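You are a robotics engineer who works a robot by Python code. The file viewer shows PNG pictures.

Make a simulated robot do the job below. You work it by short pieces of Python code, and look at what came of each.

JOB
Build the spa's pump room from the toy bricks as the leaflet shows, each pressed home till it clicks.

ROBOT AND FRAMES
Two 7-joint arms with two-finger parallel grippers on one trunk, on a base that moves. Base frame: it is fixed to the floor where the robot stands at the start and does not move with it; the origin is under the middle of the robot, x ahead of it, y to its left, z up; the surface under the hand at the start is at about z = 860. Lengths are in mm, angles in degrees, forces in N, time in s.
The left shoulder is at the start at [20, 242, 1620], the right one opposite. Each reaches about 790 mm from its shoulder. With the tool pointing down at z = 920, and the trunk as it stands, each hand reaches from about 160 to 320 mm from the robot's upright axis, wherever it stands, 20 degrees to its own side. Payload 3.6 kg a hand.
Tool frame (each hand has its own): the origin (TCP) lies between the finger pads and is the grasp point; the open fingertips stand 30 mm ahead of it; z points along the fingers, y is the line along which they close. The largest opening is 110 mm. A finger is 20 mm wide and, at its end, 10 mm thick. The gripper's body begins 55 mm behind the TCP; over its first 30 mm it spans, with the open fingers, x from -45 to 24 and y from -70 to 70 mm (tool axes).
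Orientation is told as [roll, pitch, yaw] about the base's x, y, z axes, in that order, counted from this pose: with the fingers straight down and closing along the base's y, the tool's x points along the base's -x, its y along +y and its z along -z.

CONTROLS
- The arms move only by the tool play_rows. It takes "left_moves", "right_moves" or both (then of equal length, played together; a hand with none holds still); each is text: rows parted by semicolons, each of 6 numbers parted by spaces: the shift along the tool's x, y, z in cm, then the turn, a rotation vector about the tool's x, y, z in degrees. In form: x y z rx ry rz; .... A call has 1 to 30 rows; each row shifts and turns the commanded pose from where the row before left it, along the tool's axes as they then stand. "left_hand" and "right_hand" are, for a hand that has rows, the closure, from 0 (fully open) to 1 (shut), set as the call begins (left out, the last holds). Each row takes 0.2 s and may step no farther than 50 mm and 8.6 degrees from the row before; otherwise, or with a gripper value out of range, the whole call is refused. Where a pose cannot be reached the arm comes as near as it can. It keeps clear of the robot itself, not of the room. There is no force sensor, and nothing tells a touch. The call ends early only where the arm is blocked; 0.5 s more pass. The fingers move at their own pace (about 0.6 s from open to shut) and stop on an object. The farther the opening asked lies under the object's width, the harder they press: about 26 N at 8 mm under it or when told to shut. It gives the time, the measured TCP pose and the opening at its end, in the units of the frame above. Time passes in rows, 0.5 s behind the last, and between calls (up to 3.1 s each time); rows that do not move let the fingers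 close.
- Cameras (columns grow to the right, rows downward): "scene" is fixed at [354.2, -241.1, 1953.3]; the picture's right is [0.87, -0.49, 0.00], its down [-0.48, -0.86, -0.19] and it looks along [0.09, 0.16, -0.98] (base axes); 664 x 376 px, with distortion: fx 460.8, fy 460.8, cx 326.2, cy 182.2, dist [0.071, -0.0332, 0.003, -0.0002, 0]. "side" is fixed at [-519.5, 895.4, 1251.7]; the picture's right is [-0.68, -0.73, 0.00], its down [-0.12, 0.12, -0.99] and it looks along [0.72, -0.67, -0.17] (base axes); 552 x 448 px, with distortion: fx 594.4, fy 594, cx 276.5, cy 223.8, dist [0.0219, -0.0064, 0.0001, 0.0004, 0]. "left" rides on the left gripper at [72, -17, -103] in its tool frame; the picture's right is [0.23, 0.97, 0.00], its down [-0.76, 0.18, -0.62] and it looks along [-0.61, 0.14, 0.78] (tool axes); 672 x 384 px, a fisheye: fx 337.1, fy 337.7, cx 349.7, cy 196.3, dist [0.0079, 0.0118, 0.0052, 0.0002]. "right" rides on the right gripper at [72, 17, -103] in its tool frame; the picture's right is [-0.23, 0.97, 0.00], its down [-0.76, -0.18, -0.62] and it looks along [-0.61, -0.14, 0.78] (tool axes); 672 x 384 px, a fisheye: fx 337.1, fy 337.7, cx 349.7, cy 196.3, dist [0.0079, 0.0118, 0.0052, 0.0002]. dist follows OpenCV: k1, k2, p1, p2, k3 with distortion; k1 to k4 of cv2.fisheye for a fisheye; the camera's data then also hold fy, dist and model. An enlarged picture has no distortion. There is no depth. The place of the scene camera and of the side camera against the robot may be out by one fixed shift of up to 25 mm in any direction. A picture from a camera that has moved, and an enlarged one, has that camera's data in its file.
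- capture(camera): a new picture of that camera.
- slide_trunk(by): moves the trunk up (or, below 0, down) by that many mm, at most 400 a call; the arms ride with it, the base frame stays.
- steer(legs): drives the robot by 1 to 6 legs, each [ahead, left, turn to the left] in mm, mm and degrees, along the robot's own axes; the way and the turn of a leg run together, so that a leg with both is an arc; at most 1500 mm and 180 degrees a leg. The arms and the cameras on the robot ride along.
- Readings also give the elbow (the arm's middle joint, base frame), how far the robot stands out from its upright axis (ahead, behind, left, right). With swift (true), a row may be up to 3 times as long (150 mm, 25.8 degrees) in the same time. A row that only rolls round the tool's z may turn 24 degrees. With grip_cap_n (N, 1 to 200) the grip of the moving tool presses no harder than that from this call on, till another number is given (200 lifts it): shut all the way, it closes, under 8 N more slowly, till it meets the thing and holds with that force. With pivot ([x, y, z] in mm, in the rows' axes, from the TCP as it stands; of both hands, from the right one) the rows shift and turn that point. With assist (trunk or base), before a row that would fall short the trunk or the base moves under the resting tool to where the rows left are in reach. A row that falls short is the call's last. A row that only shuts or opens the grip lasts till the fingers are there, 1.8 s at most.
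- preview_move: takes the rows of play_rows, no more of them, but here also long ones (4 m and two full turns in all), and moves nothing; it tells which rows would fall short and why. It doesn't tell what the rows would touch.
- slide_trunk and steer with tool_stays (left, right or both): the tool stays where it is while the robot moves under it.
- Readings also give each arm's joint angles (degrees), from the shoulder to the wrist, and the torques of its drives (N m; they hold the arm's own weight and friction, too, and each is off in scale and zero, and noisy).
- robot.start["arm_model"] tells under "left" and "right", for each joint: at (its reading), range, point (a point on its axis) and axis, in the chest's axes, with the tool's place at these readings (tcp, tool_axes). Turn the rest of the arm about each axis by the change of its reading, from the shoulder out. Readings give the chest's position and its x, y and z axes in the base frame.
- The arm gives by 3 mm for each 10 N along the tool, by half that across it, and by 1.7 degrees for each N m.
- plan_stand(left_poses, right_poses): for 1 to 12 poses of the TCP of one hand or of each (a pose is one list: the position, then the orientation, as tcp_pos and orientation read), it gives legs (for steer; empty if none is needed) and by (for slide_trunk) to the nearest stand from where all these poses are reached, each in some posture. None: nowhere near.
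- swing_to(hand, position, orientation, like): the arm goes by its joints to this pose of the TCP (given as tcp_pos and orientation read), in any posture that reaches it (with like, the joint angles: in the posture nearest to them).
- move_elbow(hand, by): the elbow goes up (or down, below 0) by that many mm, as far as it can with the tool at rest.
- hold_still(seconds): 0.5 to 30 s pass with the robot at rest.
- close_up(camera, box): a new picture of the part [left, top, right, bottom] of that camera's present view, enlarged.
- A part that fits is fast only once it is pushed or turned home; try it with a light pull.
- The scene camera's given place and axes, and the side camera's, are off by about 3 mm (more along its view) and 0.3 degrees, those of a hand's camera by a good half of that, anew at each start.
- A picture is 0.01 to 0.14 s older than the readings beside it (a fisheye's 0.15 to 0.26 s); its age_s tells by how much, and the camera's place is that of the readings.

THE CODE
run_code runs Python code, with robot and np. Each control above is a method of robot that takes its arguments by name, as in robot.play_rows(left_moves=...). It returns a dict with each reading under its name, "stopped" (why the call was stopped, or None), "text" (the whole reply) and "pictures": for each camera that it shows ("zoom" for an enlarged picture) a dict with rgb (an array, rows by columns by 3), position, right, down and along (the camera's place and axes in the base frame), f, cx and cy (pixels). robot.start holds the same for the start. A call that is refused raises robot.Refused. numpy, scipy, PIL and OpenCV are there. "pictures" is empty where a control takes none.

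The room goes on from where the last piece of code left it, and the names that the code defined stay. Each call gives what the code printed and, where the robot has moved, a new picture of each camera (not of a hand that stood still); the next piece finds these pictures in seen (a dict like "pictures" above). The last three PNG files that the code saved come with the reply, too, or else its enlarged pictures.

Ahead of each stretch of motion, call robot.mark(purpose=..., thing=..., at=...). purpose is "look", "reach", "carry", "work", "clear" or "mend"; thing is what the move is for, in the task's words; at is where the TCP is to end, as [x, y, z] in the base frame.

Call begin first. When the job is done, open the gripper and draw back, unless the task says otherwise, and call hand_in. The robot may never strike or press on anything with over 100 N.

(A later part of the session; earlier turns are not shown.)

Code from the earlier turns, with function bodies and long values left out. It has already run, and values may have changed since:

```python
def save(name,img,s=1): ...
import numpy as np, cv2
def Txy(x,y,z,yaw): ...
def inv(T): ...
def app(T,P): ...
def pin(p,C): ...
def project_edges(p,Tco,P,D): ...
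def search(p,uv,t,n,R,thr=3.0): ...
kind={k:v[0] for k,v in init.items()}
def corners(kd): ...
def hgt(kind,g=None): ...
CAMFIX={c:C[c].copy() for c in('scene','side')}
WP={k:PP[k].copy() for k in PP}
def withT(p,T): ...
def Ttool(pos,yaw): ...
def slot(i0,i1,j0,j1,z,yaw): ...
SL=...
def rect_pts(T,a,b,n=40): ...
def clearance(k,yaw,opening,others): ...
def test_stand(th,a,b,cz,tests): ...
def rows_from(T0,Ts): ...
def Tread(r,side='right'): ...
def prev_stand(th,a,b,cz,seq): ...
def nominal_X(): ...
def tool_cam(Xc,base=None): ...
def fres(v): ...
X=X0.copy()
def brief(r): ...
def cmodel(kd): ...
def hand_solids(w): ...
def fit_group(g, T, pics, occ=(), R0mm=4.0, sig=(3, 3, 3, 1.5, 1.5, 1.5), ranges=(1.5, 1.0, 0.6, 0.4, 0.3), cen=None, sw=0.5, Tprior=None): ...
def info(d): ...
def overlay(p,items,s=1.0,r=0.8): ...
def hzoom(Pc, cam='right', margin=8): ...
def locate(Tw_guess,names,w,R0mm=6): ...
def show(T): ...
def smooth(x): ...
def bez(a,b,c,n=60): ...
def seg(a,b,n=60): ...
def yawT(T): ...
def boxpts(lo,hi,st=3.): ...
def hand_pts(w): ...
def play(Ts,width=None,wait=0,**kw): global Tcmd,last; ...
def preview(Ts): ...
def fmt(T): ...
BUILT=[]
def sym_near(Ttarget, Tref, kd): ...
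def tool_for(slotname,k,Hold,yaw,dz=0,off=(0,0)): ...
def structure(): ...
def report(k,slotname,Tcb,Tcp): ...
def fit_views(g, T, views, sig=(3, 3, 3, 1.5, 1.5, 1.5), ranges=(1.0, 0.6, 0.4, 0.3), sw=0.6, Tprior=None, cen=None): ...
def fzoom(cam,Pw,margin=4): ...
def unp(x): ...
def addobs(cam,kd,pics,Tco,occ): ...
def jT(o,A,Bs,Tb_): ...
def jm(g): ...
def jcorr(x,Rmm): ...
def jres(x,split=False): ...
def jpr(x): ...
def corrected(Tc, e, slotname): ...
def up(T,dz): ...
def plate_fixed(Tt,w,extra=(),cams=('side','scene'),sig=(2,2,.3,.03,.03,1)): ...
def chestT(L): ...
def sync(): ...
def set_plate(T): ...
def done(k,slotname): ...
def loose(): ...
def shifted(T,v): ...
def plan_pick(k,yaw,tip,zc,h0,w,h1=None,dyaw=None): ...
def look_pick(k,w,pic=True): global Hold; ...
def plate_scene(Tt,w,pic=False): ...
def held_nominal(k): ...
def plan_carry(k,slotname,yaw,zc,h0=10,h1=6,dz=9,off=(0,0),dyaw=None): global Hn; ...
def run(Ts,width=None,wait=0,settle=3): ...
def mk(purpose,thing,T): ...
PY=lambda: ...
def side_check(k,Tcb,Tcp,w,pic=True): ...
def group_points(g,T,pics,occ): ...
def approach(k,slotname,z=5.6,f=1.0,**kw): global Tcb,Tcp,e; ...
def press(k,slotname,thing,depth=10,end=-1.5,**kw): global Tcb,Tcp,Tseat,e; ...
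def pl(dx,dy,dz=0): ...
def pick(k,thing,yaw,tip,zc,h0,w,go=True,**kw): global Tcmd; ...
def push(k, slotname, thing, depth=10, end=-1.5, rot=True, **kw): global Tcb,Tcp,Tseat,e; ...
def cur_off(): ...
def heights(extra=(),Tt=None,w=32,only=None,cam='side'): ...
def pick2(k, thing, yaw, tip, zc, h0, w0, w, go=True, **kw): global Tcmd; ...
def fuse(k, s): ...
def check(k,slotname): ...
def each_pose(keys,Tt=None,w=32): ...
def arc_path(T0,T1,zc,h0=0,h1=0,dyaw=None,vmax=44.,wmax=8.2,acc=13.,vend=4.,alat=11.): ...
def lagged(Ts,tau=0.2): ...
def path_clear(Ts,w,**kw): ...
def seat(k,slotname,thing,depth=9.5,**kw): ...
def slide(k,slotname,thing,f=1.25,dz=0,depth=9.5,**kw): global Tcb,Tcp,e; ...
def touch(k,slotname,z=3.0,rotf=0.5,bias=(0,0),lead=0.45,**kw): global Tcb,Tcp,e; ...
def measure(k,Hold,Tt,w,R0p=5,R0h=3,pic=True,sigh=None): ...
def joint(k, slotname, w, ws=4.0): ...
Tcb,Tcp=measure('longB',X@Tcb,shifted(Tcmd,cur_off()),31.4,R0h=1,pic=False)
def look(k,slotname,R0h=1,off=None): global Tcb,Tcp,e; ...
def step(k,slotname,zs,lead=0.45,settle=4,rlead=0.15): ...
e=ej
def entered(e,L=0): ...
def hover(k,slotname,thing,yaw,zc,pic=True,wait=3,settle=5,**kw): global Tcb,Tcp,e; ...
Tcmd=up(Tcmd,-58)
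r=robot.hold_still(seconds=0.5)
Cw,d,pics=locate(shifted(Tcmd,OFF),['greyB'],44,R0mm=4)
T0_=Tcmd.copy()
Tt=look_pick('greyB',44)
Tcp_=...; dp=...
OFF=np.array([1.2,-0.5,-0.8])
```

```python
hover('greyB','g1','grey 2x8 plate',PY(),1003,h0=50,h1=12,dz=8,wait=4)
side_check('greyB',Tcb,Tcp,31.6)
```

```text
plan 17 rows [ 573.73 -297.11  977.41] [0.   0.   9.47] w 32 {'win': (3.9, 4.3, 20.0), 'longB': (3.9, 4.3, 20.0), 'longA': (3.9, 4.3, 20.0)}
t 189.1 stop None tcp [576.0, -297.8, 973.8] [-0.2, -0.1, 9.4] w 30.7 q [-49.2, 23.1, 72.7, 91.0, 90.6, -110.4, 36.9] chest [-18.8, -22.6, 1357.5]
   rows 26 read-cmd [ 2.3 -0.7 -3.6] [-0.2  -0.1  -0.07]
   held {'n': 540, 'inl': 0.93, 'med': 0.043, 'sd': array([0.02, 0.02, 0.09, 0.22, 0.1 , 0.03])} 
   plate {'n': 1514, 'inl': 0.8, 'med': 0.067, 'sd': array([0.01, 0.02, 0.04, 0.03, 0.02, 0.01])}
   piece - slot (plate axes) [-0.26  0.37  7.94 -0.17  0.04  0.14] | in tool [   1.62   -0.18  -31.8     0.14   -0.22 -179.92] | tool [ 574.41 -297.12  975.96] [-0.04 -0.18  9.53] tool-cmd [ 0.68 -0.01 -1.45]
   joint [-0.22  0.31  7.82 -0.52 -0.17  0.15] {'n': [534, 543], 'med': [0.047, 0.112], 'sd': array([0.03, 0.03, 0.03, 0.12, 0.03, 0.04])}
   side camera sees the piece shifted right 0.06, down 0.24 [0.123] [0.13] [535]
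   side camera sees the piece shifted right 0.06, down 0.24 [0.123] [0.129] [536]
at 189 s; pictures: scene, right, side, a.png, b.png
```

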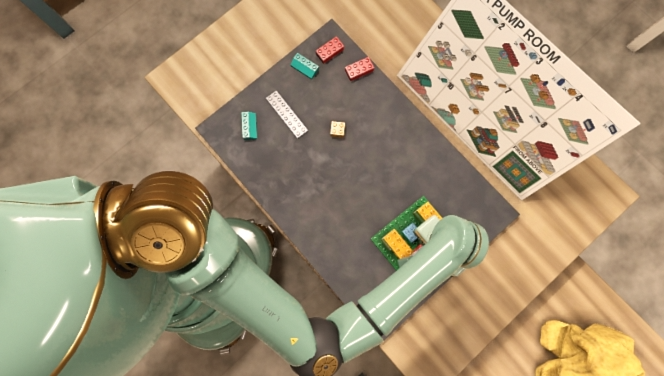

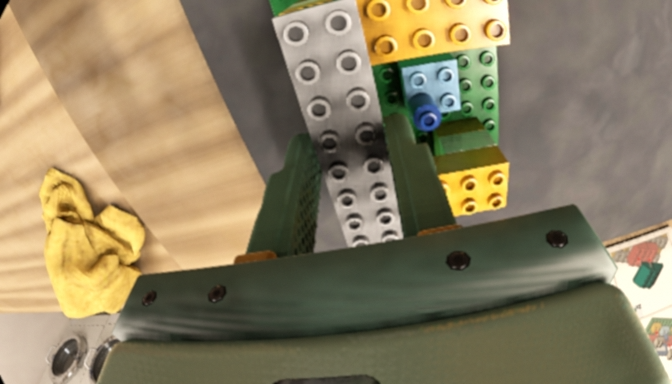

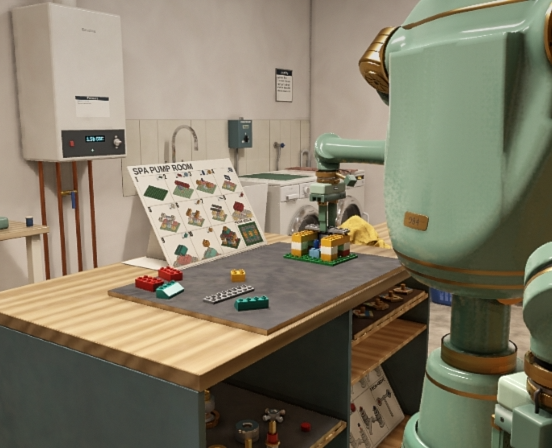

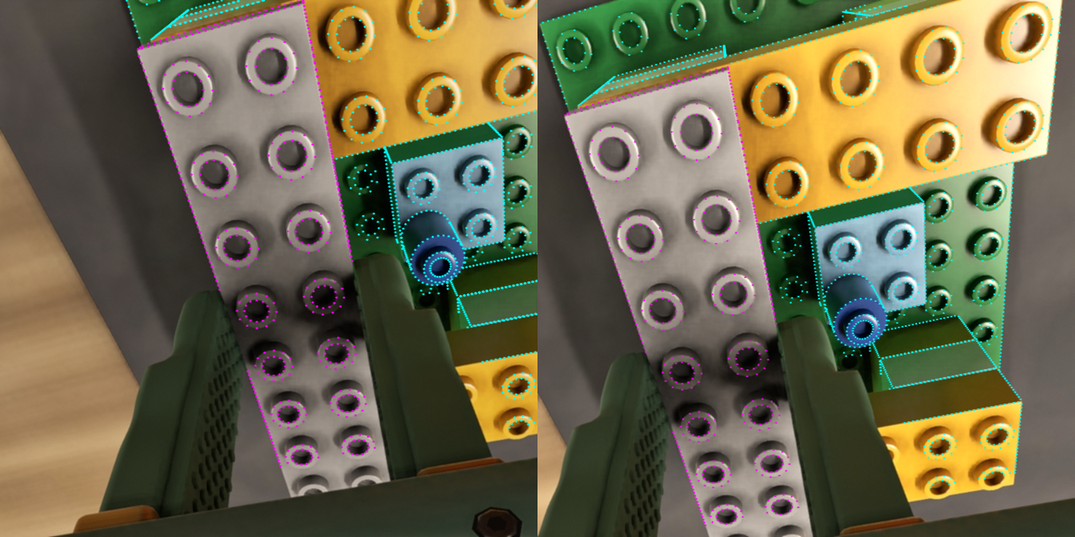

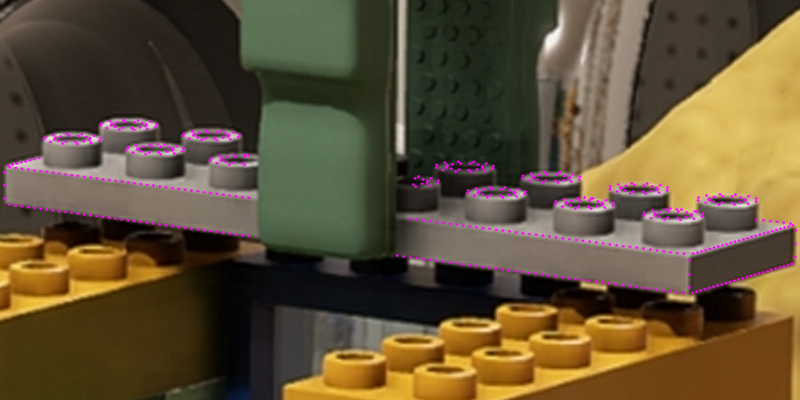

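```python
e[3]=-0.3
step('greyB','g1',[6.0,4.9,3.8,3.0],lead=0.45,settle=3,rlead=0.2)
ok=entered(e,48);print(ok)
if ok:
    push('greyB','g1','grey 2x8 plate',depth=13,pic=False);ej=joint('greyB','g1',31.6);_=check('greyB','g1')
else: side_check('greyB',Tcb,Tcp,31.6)
```

```text
t 190.6 stop None tcp [576.4, -298.8, 969.4] [-0.2, -0.1, 9.4] w 30.7 q [-48.8, 23.1, 72.4, 90.4, 89.9, -109.9, 36.3] chest [-18.9, -22.6, 1357.5]
   rows 7 read-cmd [ 2.5 -1.5 -3.2] [-0.25 -0.1  -0.07]
   held {'n': 540, 'inl': 0.93, 'med': 0.039, 'sd': array([0.02, 0.02, 0.09, 0.22, 0.1 , 0.03])} 
   plate {'n': 1538, 'inl': 0.8, 'med': 0.07, 'sd': array([0.01, 0.02, 0.04, 0.03, 0.02, 0.01])}
   piece - slot (plate axes) [-0.05  0.07  3.88 -0.24  0.    0.12] | in tool [   1.65   -0.19  -31.85    0.19   -0.17 -179.91] | tool [ 574.65 -297.36  971.94] [-0.05 -0.17  9.51] tool-cmd [ 0.79 -0.11 -0.65]
   joint [-0.02  0.02  3.77 -0.51 -0.16  0.12] {'n': [534, 543], 'med': [0.045, 0.122], 'sd': array([0.03, 0.03, 0.03, 0.12, 0.03, 0.04])}
True
t 193.1 stop None tcp [576.6, -299.1, 966.3] [0.4, -0.4, 9.7] w 30.7 q [-48.4, 22.9, 72.3, 89.6, 89.4, -108.5, 34.6] chest [-20.2, -21.8, 1357.6]
   rows 12 read-cmd [ 2.6 -1.6 -1. ] [-0.08 -0.54  0.23]
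   torques [-6.81, 5.73, 3.82, 2.14, 0.17, -0.31, -0.08]
   held {'n': 497, 'inl': 0.93, 'med': 0.04, 'sd': array([0.02, 0.02, 0.09, 0.28, 0.11, 0.03])} 
   plate {'n': 1552, 'inl': 0.79, 'med': 0.07, 'sd': array([0.01, 0.02, 0.04, 0.03, 0.02, 0.02])}
   piece - slot (plate axes) [ 0.04 -0.07  0.24 -0.63 -0.16  0.01] | in tool [  1.59  -0.26 -31.52   1.    -0.5  179.73] | tool [ 574.57 -297.69  967.95] [ 0.37 -0.66  9.75] tool-cmd [ 0.59 -0.2   0.63]
   side camera sees the piece shifted right -0.02, down 0.08 [0.114] [0.161] [483]
   joint [ 0.04 -0.14  0.17 -0.77 -0.15 -0.  ] {'n': [481, 483], 'med': [0.047, 0.137], 'sd': array([0.03, 0.03, 0.03, 0.13, 0.03, 0.05])}
   heights {'plate': (-0.02, 781), 'lb': (-0.0, 126), 'redD': (-0.05, 7), 'redC': (0.0, 28), 'rnd': (-0.25, 100), 'orA': (0.31, 44), 'orC': (0.32, 49), 'win': (0.0, 15), 'whD': (-0.08, 57), 'whC': (0.25, 64), 'whA': None, 'whB': (0.24, 65), 'longB': (-0.09, 346), 'longA': (-0.1, 332), 'greyB': (-0.01, 471)}
at 193 s; pictures: scene, right, side, b.png
```

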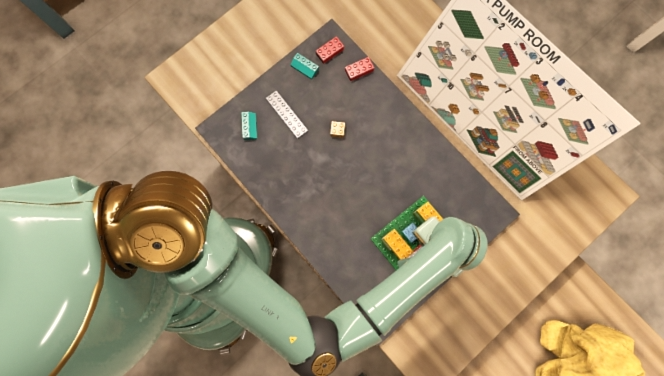

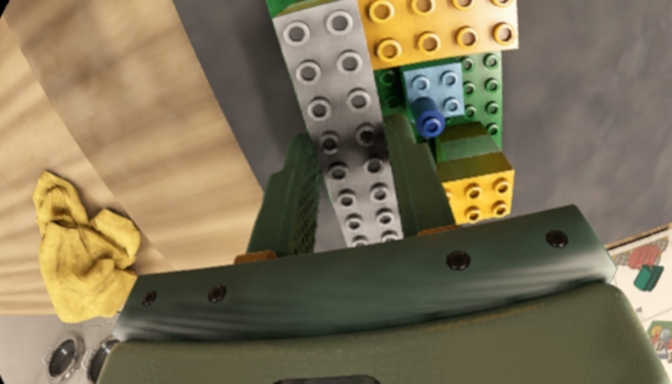

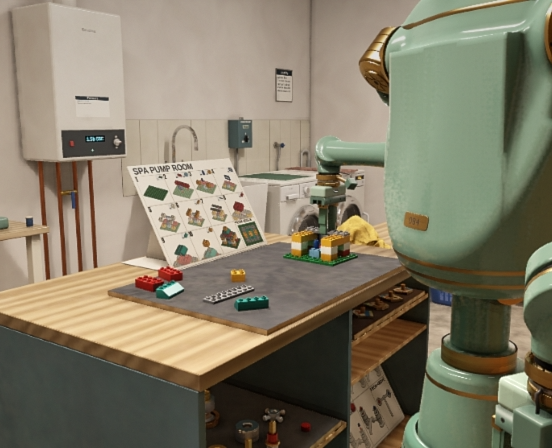

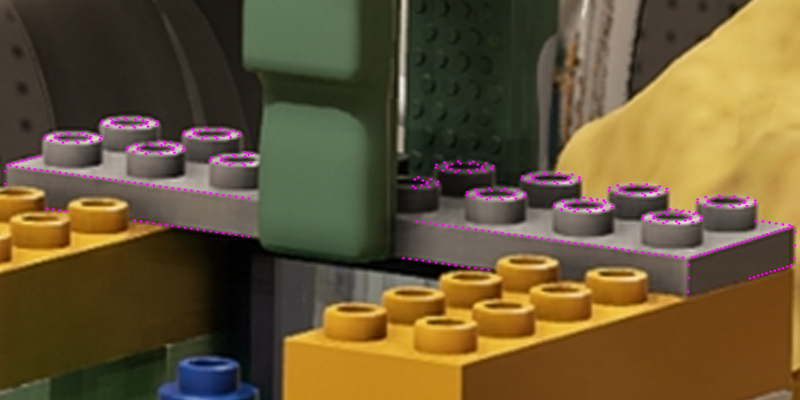

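```python
T0_=Tcmd.copy();off_=cur_off()
mk('clear','grey 2x8 plate',up(T0_,18))
run([up(T0_,1.2)]*2+[up(T0_,z) for z in(6,13,18)],42,wait=1,settle=3)
Hg=X@Tcb
Tcb,Tcp=measure('greyB',shifted(Hg,[0,0,16]),shifted(Tcmd,[.7,-.1,-1]),42,R0p=4,R0h=4,pic=False);e=report('greyB','g1',Tcb,Tcp)
ej=joint('greyB','g1',42)
Tt=WP['plate']@inv(Tcp)@inv(X);p,Tsp=heights([('greyB','g1')],Tt,42,only=['greyB','longA','longB'])
z=fzoom('side',app(WP['plate']@SL['g1'],corners('p28')),2)
uv=pin(z,app(Tsp@SL['g1'],np.array([[-50,0,3.]])))[0].astype(int)
save('a.png',z['rgb'][uv[1]-40:uv[1]+40,uv[0]-90:uv[0]+70],8)
```

```text
t 195.3 stop None tcp [575.0, -297.8, 980.2] [0.1, 0.3, 9.9] w 42.0 q [-50.1, 23.5, 73.5, 91.3, 92.5, -111.7, 37.5] chest [-19.2, -20.6, 1357.2]
   rows 9 read-cmd [ 1.  -0.3 -5.1] [-0.38  0.16  0.43]
   held {'n': 603, 'inl': 0.95, 'med': 0.042, 'sd': array([0.02, 0.02, 0.09, 0.27, 0.1 , 0.02])} 
   plate {'n': 1481, 'inl': 0.81, 'med': 0.067, 'sd': array([0.02, 0.02, 0.04, 0.03, 0.02, 0.02])}
   piece - slot (plate axes) [ 0.05 -0.06  0.17 -0.7  -0.17  0.04] | in tool [  1.99  -0.55 -46.84   1.06   0.22 179.75] | tool [ 574.55 -297.48  983.24] [0.36 0.04 9.76] tool-cmd [ 0.58  0.01 -2.09]
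   joint [ 0.05 -0.07  0.18 -0.76 -0.16  0.04] {'n': [602, 567], 'med': [0.052, 0.135], 'sd': array([0.03, 0.02, 0.03, 0.12, 0.03, 0.03])}
   heights {'longB': (-0.09, 346), 'longA': (-0.1, 331), 'greyB': (-0.01, 546)}
at 195 s; pictures: scene, right, side, a.png
```

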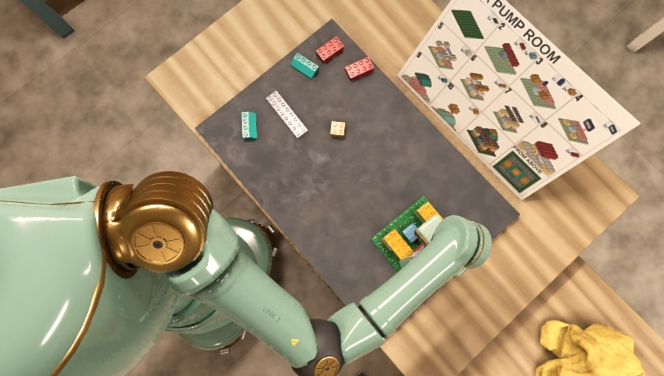

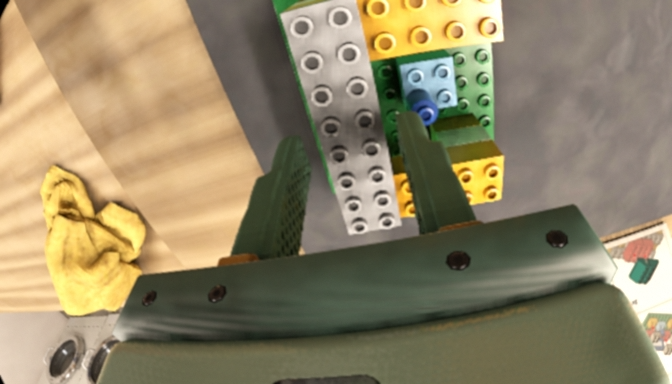

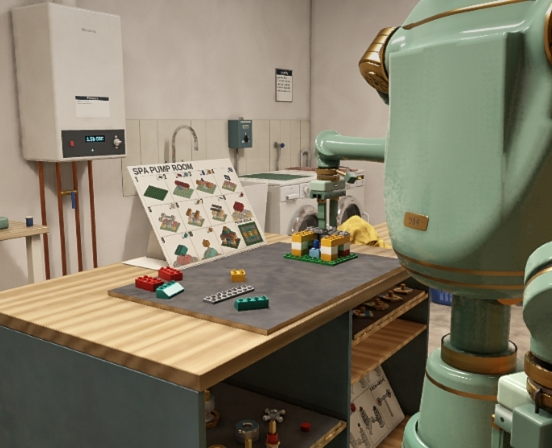

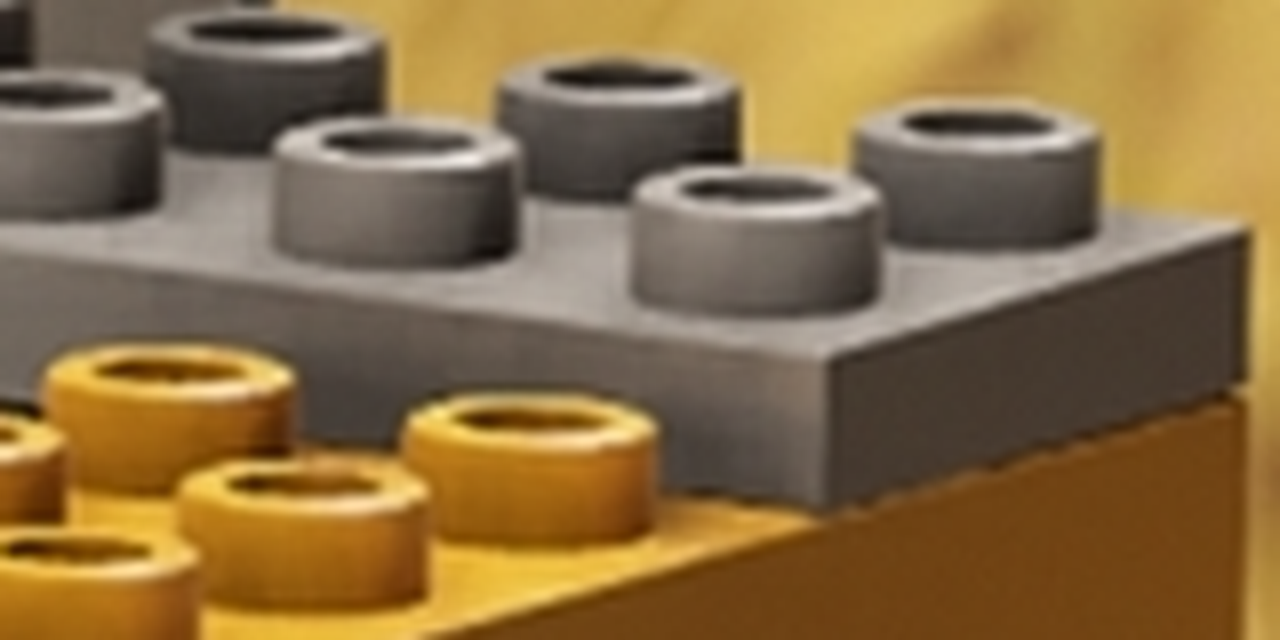

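```python
def tool_in_plate(): return inv(Tcp)@inv(X)
def top_press(k,slotname,xy,thing,depth=14,rise=6,w=0):
    # press with the shut fingertips on the studs at xy (plate axes)
    global Tcb,Tcp,e
    Tp_=tool_in_plate();ztop=SL[slotname][2,3]+hgt(kind[k])+4.3+31.4;h=Tp_[2,3]-ztop
    Tn=shifted(Tcmd,pl(xy[0]-Tp_[0,3],xy[1]-Tp_[1,3],-h));off=cur_off()
    mk('work','press the '+thing+' home',Tn)
    zs=[h-0.5,h*0.4]+list(np.linspace(-1.5,-depth,int(np.ceil(depth/3.8))))+[-depth,-depth,-depth/2,0,rise]
    run([up(Tn,z) for z in zs],w,wait=3,settle=3)
    Tt=shifted(Tcmd,off);Hh=inv(Tt)@WP['plate']@sym_near(SL[slotname],inv(Tcp)@Tcb,kind[k])
    Tcb,Tcp=measure(k,Hh,Tt,1,R0p=4,R0h=4,pic=False);e=report(k,slotname,Tcb,Tcp)
    ej=joint(k,slotname,1)
    Tt=WP['plate']@inv(Tcp)@inv(X);return heights([(k,slotname)],Tt,1,only=[k,'longA','longB'])
p,Tsp=top_press('greyB','g1',(0,-36),'grey 2x8 plate',depth=14.5,rise=8)
z=fzoom('side',app(WP['plate']@SL['g1'],corners('p28')),2)
uv=pin(z,app(Tsp@SL['g1'],np.array([[-50,0,3.]])))[0].astype(int)
save('a.png',z['rgb'][uv[1]-40:uv[1]+40,uv[0]-90:uv[0]+70],6)
```

```text
t 199.1 stop None tcp [581.1, -302.5, 986.3] [0.1, 0.3, 9.9] w 0.0 q [-50.9, 24.3, 73.8, 90.4, 93.3, -111.3, 37.0] chest [-19.2, -20.7, 1357.2]
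   rows 17 read-cmd [ 4.6 -1.2 -1.8] [-0.38  0.16  0.43]
   held {'n': 341, 'inl': 0.91, 'med': 0.04, 'sd': array([0.03, 0.02, 0.16, 0.42, 0.35, 0.03])} 
   plate {'n': 1768, 'inl': 0.84, 'med': 0.06, 'sd': array([0.02, 0.01, 0.04, 0.03, 0.02, 0.02])}
   piece - slot (plate axes) [ 0.1  -0.01  0.27 -0.24 -0.36  0.05] | in tool [ -0.83   3.72 -50.28   0.55   0.43 179.75] | tool [ 578.11 -301.14  986.76] [0.31 0.07 9.77] tool-cmd [ 1.57  0.17 -1.36]
   joint [ 0.04 -0.04  0.05 -0.49 -0.13  0.08] {'n': [331, 625], 'med': [0.041, 0.113], 'sd': array([0.05, 0.03, 0.02, 0.11, 0.03, 0.05])}
   heights {'longB': (-0.08, 346), 'longA': (-0.09, 331), 'greyB': (-0.06, 615)}
at 199 s; pictures: scene, right, side, a.png
```

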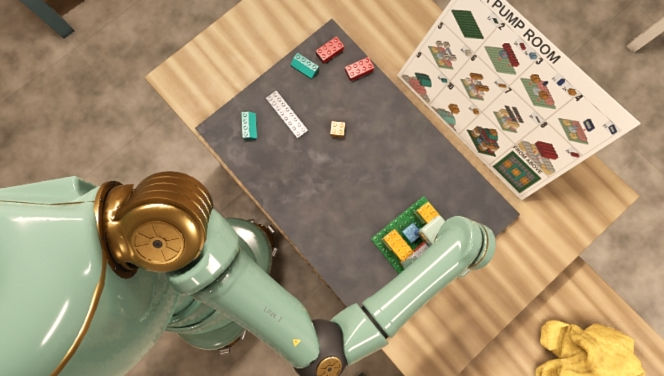

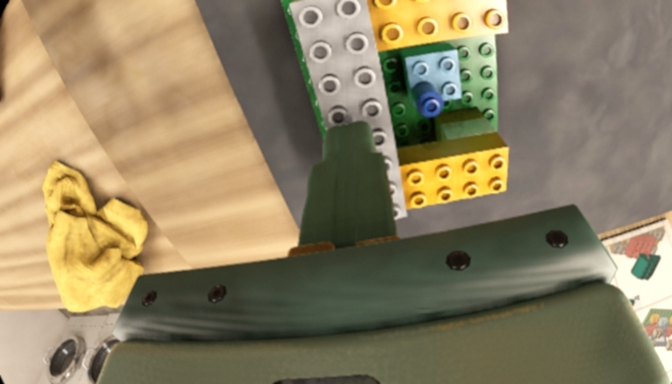

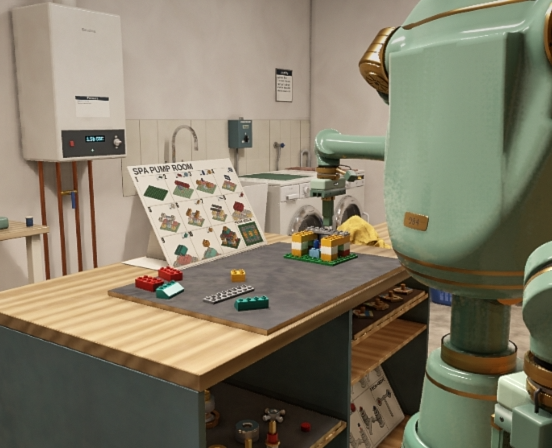

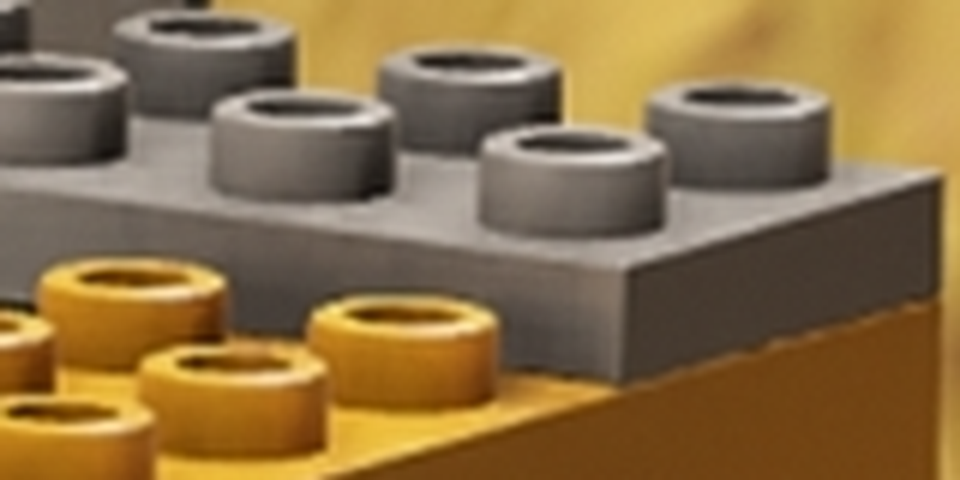

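```python
def part_heights(k,Tslot,sel,Tt=None,w=1,extra=(),n=3):
    # height offset of parts of one piece in the side camera, by edge type
    Tc=inv(CAMFIX['side']);items=list(BUILT)+list(extra);g=[('base',np.eye(4))]+[(kind[q],T) for q,T in items]
    hs=[(Tc@Tt,hand_solids(w))] if Tt is not None else []
    Pw=np.concatenate([app(WP['plate']@T,corners(q)) for q,T in g]);ps=[fzoom('side',Pw,2+i) for i in range(n)]
    Tsp,d1,V1=fit_views(g,Tc@WP['plate'],[(np.eye(4),ps[:1],hs,1)],sig=(1,1,.05,.02,.02,.3),ranges=(1.5,1,.7,.6),sw=0.3)
    occ=hs+[(Tsp@T,cmodel(q)[1]) for (q,T),nm in zip(g,['plate']+[a for a,b in items]) if nm!=k]
    P,D,K,I=group_points([(kind[k],np.eye(4))],Tsp@Tslot,ps,occ);out={}
    for nm,f in sel.items():
        row=[]
        for kk in(0,4):
            m=f(P)&(K==kk);vals=[]
            for p in ps:
                if m.sum()<3: continue
                uv,t,nn,dep=project_edges(p,Tsp@Tslot,P[m],D[m]);off,st,ok=search(p,uv,t,nn,2.5)
                J=((pin(p,app(Tsp@Tslot,P[m]+[0,0,1]))-uv)*nn).sum(1);good=ok&(np.abs(J)>2)&(st>6);vals+=list(off[good]/J[good])
            row.append((round(float(np.median(vals)),2),len(vals)) if len(vals)>3 else None)
        out[nm]=row
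    print('  ',k,out)
Tt=WP['plate']@inv(Tcp)@inv(X)
quad={'far front':lambda P:(P[:,0]>30)&(P[:,1]>0),'far back':lambda P:(P[:,0]>30)&(P[:,1]<0),'near front':lambda P:(P[:,0]<-30)&(P[:,1]>0),'near back':lambda P:(P[:,0]<-30)&(P[:,1]<0)}
part_heights('greyB',SL['g1'],quad,Tt,extra=[('greyB',SL['g1'])])
ends={'front':lambda P:P[:,0]>16,'middle':lambda P:np.abs(P[:,0])<=16,'back':lambda P:P[:,0]<-16}
for k,s in(('longA','l1'),('longB','l2')): part_heights(k,SL[s],ends,Tt,extra=[('greyB',SL['g1'])])
uv=pin(z,app(Tsp@SL['g1'],np.array([[45,10,3.]])))[0].astype(int)
save('a.png',z['rgb'][uv[1]-40:uv[1]+40,uv[0]-70:uv[0]+90],6)
```

```text
greyB {'far front': [(-0.03, 108), (0.27, 60)], 'far back': [(0.35, 24), (0.3, 60)], 'near front': [(-0.14, 120), (0.1, 64)], 'near back': [(-0.1, 69), (0.12, 65)]}
   longA {'front': [(-0.1, 177), (0.14, 120)], 'middle': [(-0.11, 78), (0.16, 120)], 'back': [None, None]}
   longB {'front': [(-0.1, 180), (0.1, 120)], 'middle': [(-0.14, 78), (0.14, 123)], 'back': [None, None]}
at 199 s; pictures: a.png
```

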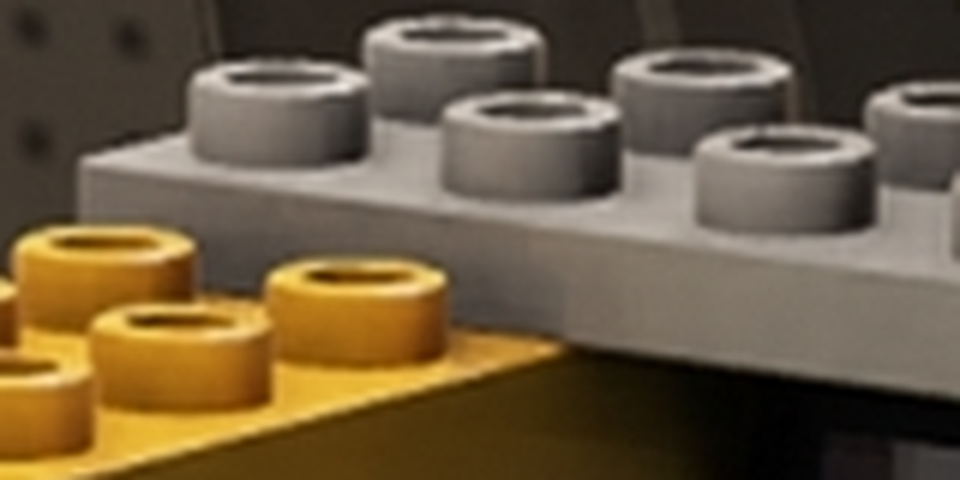

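```python
p,Tsp=top_press('greyB','g1',(46,-33),'grey 2x8 plate',depth=12,rise=10)
Tt=WP['plate']@inv(Tcp)@inv(X)
part_heights('greyB',SL['g1'],quad,Tt,extra=[('greyB',SL['g1'])])
save('a.png',p['rgb'][20:300],2)
```

```text
t 202.6 stop None tcp [622.4, -290.8, 986.6] [0.1, 0.3, 9.9] w 0.0 q [-47.7, 32.0, 72.4, 81.4, 92.6, -110.8, 36.0] chest [-18.8, -20.7, 1357.4]
   rows 17 read-cmd [ 2.   0.1 -2.8] [-0.38  0.16  0.43]
   held {'n': 355, 'inl': 0.94, 'med': 0.023, 'sd': array([0.06, 0.03, 0.14, 0.24, 0.32, 0.04])} 
   plate {'n': 1347, 'inl': 0.74, 'med': 0.066, 'sd': array([0.02, 0.02, 0.05, 0.03, 0.03, 0.02])}
   piece - slot (plate axes) [-0.1  -0.01  0.35  0.06  0.09  0.04] | in tool [-44.55  -0.74 -51.69   0.3   -0.12 179.73] | tool [ 620.16 -289.41  988.29] [ 0.37 -0.04  9.77] tool-cmd [-0.26  1.52 -1.09]
   joint [ 0.04 -0.1  -0.01 -0.49 -0.02  0.07] {'n': [293, 622], 'med': [0.037, 0.105], 'sd': array([0.06, 0.02, 0.02, 0.1 , 0.03, 0.05])}
   heights {'longB': (-0.06, 346), 'longA': (-0.08, 331), 'greyB': (-0.09, 614)}
   greyB {'far front': [(-0.18, 108), (0.51, 60)], 'far back': [(0.22, 24), (0.13, 60)], 'near front': [(-0.08, 120), (0.15, 65)], 'near back': [(-0.03, 69), (0.15, 65)]}
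at 203 s; pictures: scene, right, side, a.png
```

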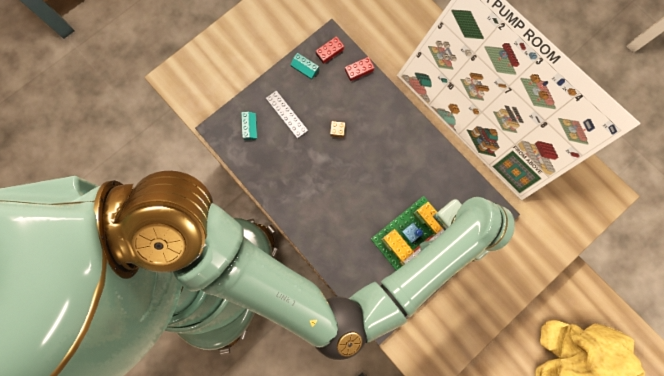

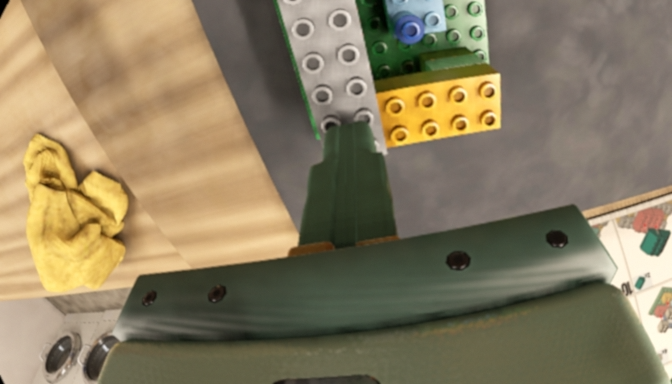

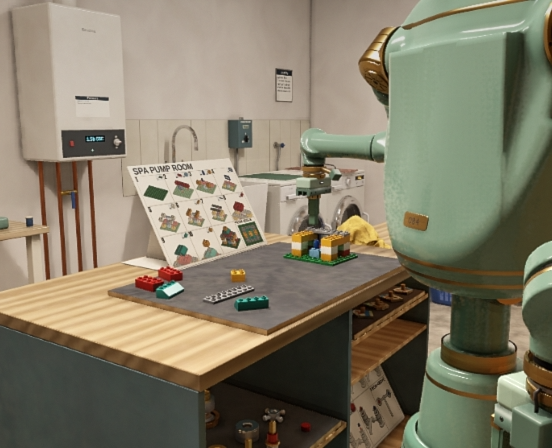

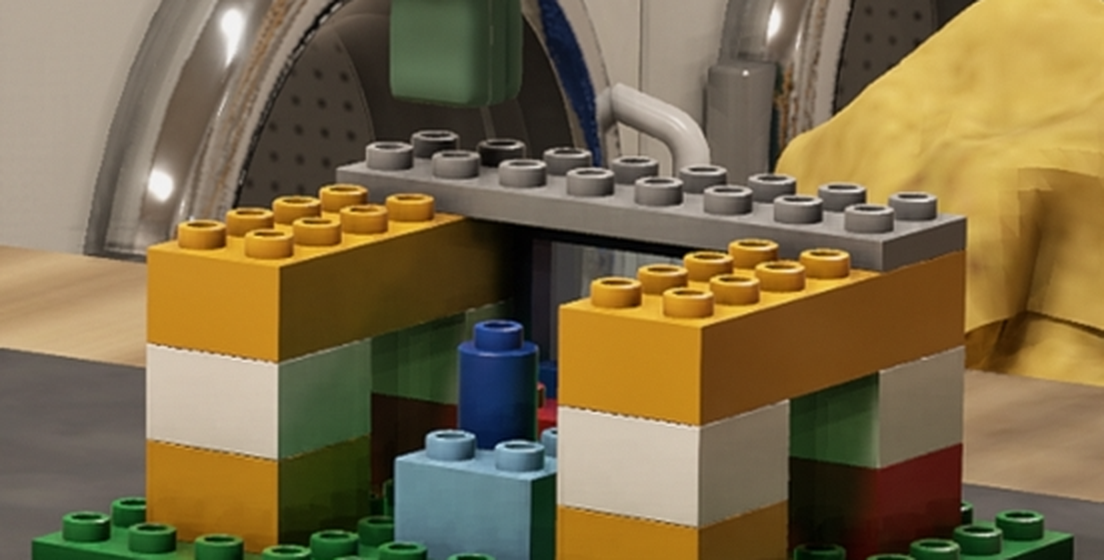

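```python
import inspect
done('greyB','g1')
print(BUILT)
for k,v in SL.items(): print(k,v)
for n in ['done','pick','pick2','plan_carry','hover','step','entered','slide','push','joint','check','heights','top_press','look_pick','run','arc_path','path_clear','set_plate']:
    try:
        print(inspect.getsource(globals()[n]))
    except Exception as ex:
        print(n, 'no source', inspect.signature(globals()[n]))
```

```text
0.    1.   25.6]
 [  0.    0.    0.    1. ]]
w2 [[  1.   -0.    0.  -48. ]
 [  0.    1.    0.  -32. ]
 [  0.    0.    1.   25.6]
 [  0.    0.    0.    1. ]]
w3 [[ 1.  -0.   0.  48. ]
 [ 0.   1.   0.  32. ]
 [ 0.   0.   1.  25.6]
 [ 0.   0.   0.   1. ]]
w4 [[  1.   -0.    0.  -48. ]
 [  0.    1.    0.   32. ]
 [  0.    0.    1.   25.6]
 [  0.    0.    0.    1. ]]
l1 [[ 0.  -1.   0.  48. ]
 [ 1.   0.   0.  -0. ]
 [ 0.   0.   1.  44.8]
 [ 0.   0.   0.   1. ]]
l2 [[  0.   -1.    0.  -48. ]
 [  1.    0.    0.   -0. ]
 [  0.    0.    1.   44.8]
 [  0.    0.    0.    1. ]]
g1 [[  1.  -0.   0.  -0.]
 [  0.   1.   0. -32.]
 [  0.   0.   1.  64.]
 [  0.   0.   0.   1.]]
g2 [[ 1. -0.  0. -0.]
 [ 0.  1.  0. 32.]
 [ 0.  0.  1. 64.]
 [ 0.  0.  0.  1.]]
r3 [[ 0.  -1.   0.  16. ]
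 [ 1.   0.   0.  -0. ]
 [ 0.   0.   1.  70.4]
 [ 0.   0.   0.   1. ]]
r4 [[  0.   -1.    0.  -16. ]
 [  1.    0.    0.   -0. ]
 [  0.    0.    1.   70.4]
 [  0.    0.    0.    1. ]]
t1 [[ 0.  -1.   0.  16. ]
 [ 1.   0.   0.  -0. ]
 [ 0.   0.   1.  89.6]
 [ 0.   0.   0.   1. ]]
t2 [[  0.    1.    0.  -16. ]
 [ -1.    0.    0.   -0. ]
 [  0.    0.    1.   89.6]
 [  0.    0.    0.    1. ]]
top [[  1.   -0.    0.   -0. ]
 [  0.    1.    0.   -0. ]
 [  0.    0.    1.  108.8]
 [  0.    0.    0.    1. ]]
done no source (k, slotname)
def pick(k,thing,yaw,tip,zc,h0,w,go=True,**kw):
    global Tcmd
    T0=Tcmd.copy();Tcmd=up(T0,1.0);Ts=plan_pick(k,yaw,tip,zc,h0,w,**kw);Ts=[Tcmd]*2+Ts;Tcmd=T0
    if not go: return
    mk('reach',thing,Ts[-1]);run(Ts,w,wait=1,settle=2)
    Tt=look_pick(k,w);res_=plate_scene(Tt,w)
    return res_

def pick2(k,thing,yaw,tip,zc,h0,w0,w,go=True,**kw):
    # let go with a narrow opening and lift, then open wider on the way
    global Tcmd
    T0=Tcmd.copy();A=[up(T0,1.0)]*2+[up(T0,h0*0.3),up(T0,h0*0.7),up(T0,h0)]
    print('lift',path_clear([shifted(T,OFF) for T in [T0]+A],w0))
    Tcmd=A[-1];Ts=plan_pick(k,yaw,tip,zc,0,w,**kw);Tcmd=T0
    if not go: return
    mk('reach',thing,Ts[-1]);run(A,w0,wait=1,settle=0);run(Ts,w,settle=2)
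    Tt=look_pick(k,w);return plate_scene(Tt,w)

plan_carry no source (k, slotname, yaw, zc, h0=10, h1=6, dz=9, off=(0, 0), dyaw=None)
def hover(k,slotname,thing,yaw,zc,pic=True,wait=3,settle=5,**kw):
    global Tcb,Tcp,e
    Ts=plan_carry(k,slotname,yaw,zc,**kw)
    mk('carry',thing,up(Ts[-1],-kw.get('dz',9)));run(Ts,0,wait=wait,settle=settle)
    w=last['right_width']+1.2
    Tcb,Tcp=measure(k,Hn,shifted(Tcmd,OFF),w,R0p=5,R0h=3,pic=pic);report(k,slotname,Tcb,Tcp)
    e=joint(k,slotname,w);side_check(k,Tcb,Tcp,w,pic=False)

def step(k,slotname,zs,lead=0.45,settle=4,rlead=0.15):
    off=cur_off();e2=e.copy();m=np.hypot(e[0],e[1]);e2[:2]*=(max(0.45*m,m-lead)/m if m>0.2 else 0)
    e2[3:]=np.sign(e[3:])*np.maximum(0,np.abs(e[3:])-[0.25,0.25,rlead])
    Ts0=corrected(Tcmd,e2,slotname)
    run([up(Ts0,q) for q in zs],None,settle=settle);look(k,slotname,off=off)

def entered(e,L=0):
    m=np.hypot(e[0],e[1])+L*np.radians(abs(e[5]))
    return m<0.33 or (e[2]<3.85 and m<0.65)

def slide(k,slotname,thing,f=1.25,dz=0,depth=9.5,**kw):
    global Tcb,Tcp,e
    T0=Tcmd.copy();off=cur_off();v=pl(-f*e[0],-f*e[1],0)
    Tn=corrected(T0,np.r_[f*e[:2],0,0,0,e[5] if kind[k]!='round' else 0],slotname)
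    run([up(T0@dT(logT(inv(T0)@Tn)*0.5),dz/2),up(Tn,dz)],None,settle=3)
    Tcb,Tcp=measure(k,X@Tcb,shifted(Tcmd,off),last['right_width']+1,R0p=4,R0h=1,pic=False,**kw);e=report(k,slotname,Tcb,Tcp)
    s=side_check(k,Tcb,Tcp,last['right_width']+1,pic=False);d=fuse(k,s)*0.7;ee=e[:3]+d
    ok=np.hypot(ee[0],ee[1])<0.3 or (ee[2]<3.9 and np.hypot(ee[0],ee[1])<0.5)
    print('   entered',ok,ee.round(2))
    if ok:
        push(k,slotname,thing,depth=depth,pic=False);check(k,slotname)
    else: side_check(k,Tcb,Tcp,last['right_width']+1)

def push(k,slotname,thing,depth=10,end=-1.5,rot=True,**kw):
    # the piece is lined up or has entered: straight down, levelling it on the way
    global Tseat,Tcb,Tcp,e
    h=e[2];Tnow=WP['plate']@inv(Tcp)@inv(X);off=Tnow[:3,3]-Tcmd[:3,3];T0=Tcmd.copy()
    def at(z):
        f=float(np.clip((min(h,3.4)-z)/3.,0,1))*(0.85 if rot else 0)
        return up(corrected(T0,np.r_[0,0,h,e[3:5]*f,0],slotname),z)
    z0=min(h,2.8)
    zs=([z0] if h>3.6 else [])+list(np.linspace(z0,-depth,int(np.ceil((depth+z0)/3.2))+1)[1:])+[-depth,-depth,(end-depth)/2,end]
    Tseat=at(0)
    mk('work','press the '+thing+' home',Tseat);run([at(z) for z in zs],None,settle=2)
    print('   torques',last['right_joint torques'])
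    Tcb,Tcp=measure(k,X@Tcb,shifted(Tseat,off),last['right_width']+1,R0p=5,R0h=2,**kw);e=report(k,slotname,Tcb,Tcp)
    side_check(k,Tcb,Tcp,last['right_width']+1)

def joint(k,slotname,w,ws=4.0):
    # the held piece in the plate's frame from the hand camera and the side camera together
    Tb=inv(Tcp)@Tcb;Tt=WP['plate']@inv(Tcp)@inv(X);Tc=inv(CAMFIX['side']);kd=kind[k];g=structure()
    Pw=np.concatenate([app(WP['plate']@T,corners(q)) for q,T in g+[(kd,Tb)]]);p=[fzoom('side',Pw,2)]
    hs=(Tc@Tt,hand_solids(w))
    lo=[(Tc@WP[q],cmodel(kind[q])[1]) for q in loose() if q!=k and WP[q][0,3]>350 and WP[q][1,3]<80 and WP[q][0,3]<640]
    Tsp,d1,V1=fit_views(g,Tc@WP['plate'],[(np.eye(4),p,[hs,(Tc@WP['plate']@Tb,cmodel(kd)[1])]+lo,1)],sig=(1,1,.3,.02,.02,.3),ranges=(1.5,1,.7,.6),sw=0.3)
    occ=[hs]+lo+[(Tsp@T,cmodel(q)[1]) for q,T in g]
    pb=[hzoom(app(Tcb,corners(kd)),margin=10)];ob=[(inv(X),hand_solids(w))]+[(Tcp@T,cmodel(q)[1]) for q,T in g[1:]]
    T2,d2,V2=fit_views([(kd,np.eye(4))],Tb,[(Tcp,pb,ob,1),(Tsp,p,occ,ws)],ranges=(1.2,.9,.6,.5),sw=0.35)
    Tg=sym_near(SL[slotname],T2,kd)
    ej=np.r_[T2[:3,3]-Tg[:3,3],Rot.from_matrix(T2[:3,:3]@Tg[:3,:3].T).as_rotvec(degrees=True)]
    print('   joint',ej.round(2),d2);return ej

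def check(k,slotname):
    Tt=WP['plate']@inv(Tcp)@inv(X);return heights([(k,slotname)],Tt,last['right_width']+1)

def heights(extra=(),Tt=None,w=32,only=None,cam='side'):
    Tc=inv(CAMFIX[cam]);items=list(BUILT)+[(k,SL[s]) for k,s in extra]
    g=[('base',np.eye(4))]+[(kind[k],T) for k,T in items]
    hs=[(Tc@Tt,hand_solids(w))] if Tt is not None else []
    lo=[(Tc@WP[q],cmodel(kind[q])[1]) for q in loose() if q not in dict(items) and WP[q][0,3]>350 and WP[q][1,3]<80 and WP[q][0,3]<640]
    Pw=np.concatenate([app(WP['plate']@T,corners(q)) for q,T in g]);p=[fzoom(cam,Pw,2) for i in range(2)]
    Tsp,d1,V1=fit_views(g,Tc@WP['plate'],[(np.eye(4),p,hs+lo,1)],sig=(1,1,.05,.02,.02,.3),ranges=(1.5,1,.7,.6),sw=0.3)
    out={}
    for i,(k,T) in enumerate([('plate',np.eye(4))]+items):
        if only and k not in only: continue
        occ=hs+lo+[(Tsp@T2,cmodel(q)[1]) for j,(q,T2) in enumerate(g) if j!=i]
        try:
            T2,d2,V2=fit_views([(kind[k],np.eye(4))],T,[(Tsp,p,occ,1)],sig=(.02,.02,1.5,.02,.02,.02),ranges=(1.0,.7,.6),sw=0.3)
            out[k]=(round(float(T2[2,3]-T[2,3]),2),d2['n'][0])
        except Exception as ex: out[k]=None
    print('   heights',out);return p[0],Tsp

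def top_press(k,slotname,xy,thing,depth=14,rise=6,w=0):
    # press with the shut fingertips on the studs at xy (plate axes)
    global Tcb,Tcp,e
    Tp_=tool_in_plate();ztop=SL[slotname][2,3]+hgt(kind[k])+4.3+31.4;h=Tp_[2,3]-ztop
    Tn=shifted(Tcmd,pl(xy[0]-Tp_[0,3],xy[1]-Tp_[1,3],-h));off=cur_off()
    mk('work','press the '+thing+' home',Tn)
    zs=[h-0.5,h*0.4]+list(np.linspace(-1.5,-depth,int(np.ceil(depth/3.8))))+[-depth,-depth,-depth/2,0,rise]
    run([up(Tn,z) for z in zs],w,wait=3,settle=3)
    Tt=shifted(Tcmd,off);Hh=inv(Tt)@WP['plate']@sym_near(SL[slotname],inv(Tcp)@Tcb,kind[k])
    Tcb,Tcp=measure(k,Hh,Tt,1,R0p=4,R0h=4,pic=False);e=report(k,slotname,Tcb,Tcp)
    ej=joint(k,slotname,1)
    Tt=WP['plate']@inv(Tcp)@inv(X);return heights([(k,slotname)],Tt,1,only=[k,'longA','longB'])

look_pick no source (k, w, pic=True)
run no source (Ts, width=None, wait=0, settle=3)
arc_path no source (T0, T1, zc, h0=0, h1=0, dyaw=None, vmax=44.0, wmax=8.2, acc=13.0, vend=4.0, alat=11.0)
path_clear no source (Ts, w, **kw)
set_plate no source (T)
at 203 s; pictures: none, as the robot has not moved
```

```python
print([b[0] for b in BUILT]); print(loose())
print(Tcmd.round(2), OFF, PY())
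for k in loose(): print(k, kind[k], WP[k][:3,3].round(1), np.degrees(np.arctan2(WP[k][1,0],WP[k][0,0])).round(1))
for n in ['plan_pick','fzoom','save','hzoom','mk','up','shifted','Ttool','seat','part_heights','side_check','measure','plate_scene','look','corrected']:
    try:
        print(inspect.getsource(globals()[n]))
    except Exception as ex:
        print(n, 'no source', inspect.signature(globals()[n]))
from PIL import Image
r=robot.capture(camera='scene'); Image.fromarray(r['pictures']['scene']['rgb']).resize((1328,752)).save('scene_now.png')
r=robot.capture(camera='side'); Image.fromarray(r['pictures']['side']['rgb']).resize((1104,896)).save('side_now.png')
```

```text
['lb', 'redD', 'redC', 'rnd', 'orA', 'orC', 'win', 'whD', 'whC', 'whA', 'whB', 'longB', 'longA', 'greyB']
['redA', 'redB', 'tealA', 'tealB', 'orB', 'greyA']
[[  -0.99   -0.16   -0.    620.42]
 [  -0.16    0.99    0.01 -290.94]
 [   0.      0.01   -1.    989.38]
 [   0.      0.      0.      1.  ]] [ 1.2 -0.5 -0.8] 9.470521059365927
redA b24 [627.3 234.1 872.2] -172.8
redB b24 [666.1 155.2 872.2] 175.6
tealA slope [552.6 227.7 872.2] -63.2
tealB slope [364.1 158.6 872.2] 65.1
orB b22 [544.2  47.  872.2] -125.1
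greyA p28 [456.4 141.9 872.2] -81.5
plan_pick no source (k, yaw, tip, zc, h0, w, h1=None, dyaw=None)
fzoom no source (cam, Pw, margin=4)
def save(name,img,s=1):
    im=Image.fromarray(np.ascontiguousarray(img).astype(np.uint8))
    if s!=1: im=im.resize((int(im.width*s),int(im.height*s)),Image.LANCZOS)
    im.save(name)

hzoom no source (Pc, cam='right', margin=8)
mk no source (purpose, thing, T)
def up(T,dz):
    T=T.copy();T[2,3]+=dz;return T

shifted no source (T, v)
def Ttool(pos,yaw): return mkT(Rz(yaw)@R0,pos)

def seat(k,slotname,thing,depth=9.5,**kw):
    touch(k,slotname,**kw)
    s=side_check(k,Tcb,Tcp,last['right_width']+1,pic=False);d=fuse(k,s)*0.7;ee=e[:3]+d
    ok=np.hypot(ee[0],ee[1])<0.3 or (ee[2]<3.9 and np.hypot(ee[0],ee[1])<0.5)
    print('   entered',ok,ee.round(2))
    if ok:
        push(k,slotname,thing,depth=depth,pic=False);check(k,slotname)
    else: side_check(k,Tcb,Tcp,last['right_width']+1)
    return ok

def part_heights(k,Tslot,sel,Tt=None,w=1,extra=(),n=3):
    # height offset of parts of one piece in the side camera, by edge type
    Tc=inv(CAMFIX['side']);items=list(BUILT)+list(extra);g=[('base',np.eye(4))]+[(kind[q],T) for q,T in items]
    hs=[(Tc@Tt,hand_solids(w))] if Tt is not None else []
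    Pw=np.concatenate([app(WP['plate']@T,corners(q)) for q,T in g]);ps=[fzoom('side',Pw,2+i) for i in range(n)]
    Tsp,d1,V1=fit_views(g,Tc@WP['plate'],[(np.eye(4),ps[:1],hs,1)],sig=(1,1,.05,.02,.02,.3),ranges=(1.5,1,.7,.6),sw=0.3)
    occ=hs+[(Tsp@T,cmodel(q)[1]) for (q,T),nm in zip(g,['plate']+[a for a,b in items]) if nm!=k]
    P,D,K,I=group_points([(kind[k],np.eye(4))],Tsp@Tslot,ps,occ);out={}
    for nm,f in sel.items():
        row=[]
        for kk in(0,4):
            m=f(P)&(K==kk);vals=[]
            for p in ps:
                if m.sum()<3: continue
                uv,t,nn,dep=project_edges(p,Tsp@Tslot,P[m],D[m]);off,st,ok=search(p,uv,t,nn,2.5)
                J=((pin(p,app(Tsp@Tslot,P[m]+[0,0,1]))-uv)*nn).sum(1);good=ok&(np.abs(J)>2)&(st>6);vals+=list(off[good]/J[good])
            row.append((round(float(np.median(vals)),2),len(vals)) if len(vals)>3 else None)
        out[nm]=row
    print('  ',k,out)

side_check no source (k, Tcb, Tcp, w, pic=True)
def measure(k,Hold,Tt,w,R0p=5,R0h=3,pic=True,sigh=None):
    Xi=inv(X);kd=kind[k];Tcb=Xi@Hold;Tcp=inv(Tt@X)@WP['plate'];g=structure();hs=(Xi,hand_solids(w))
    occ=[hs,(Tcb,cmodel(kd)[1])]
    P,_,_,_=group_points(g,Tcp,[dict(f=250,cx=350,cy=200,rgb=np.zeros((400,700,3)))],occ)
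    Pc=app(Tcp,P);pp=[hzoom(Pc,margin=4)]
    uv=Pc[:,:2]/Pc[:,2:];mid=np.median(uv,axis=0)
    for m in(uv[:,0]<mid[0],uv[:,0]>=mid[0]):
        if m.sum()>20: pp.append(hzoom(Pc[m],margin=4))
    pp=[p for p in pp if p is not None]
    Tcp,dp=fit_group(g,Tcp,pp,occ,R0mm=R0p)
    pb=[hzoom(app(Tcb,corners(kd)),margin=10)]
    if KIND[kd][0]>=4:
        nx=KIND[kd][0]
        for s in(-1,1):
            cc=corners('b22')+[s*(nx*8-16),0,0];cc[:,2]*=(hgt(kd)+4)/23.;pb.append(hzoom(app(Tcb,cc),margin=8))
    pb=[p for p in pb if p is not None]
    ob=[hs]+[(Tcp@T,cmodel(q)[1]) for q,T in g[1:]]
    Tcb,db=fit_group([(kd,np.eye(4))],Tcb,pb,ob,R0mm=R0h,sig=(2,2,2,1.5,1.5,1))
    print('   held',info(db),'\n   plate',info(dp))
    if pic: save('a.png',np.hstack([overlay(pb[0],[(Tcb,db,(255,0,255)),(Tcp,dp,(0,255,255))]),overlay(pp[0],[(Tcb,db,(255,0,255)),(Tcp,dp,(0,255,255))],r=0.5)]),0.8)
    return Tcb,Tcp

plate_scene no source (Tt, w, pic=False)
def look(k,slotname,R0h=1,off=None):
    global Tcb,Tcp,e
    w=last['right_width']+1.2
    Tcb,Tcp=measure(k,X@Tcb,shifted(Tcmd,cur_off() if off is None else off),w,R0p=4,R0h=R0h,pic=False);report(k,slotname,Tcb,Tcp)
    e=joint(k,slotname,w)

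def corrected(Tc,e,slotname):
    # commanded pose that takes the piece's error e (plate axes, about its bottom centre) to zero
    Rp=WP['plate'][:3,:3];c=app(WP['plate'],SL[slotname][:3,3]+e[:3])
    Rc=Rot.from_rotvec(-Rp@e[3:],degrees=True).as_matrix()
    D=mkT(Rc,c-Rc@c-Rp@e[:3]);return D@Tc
at 203 s; pictures: scene_now.png, side_now.png
```

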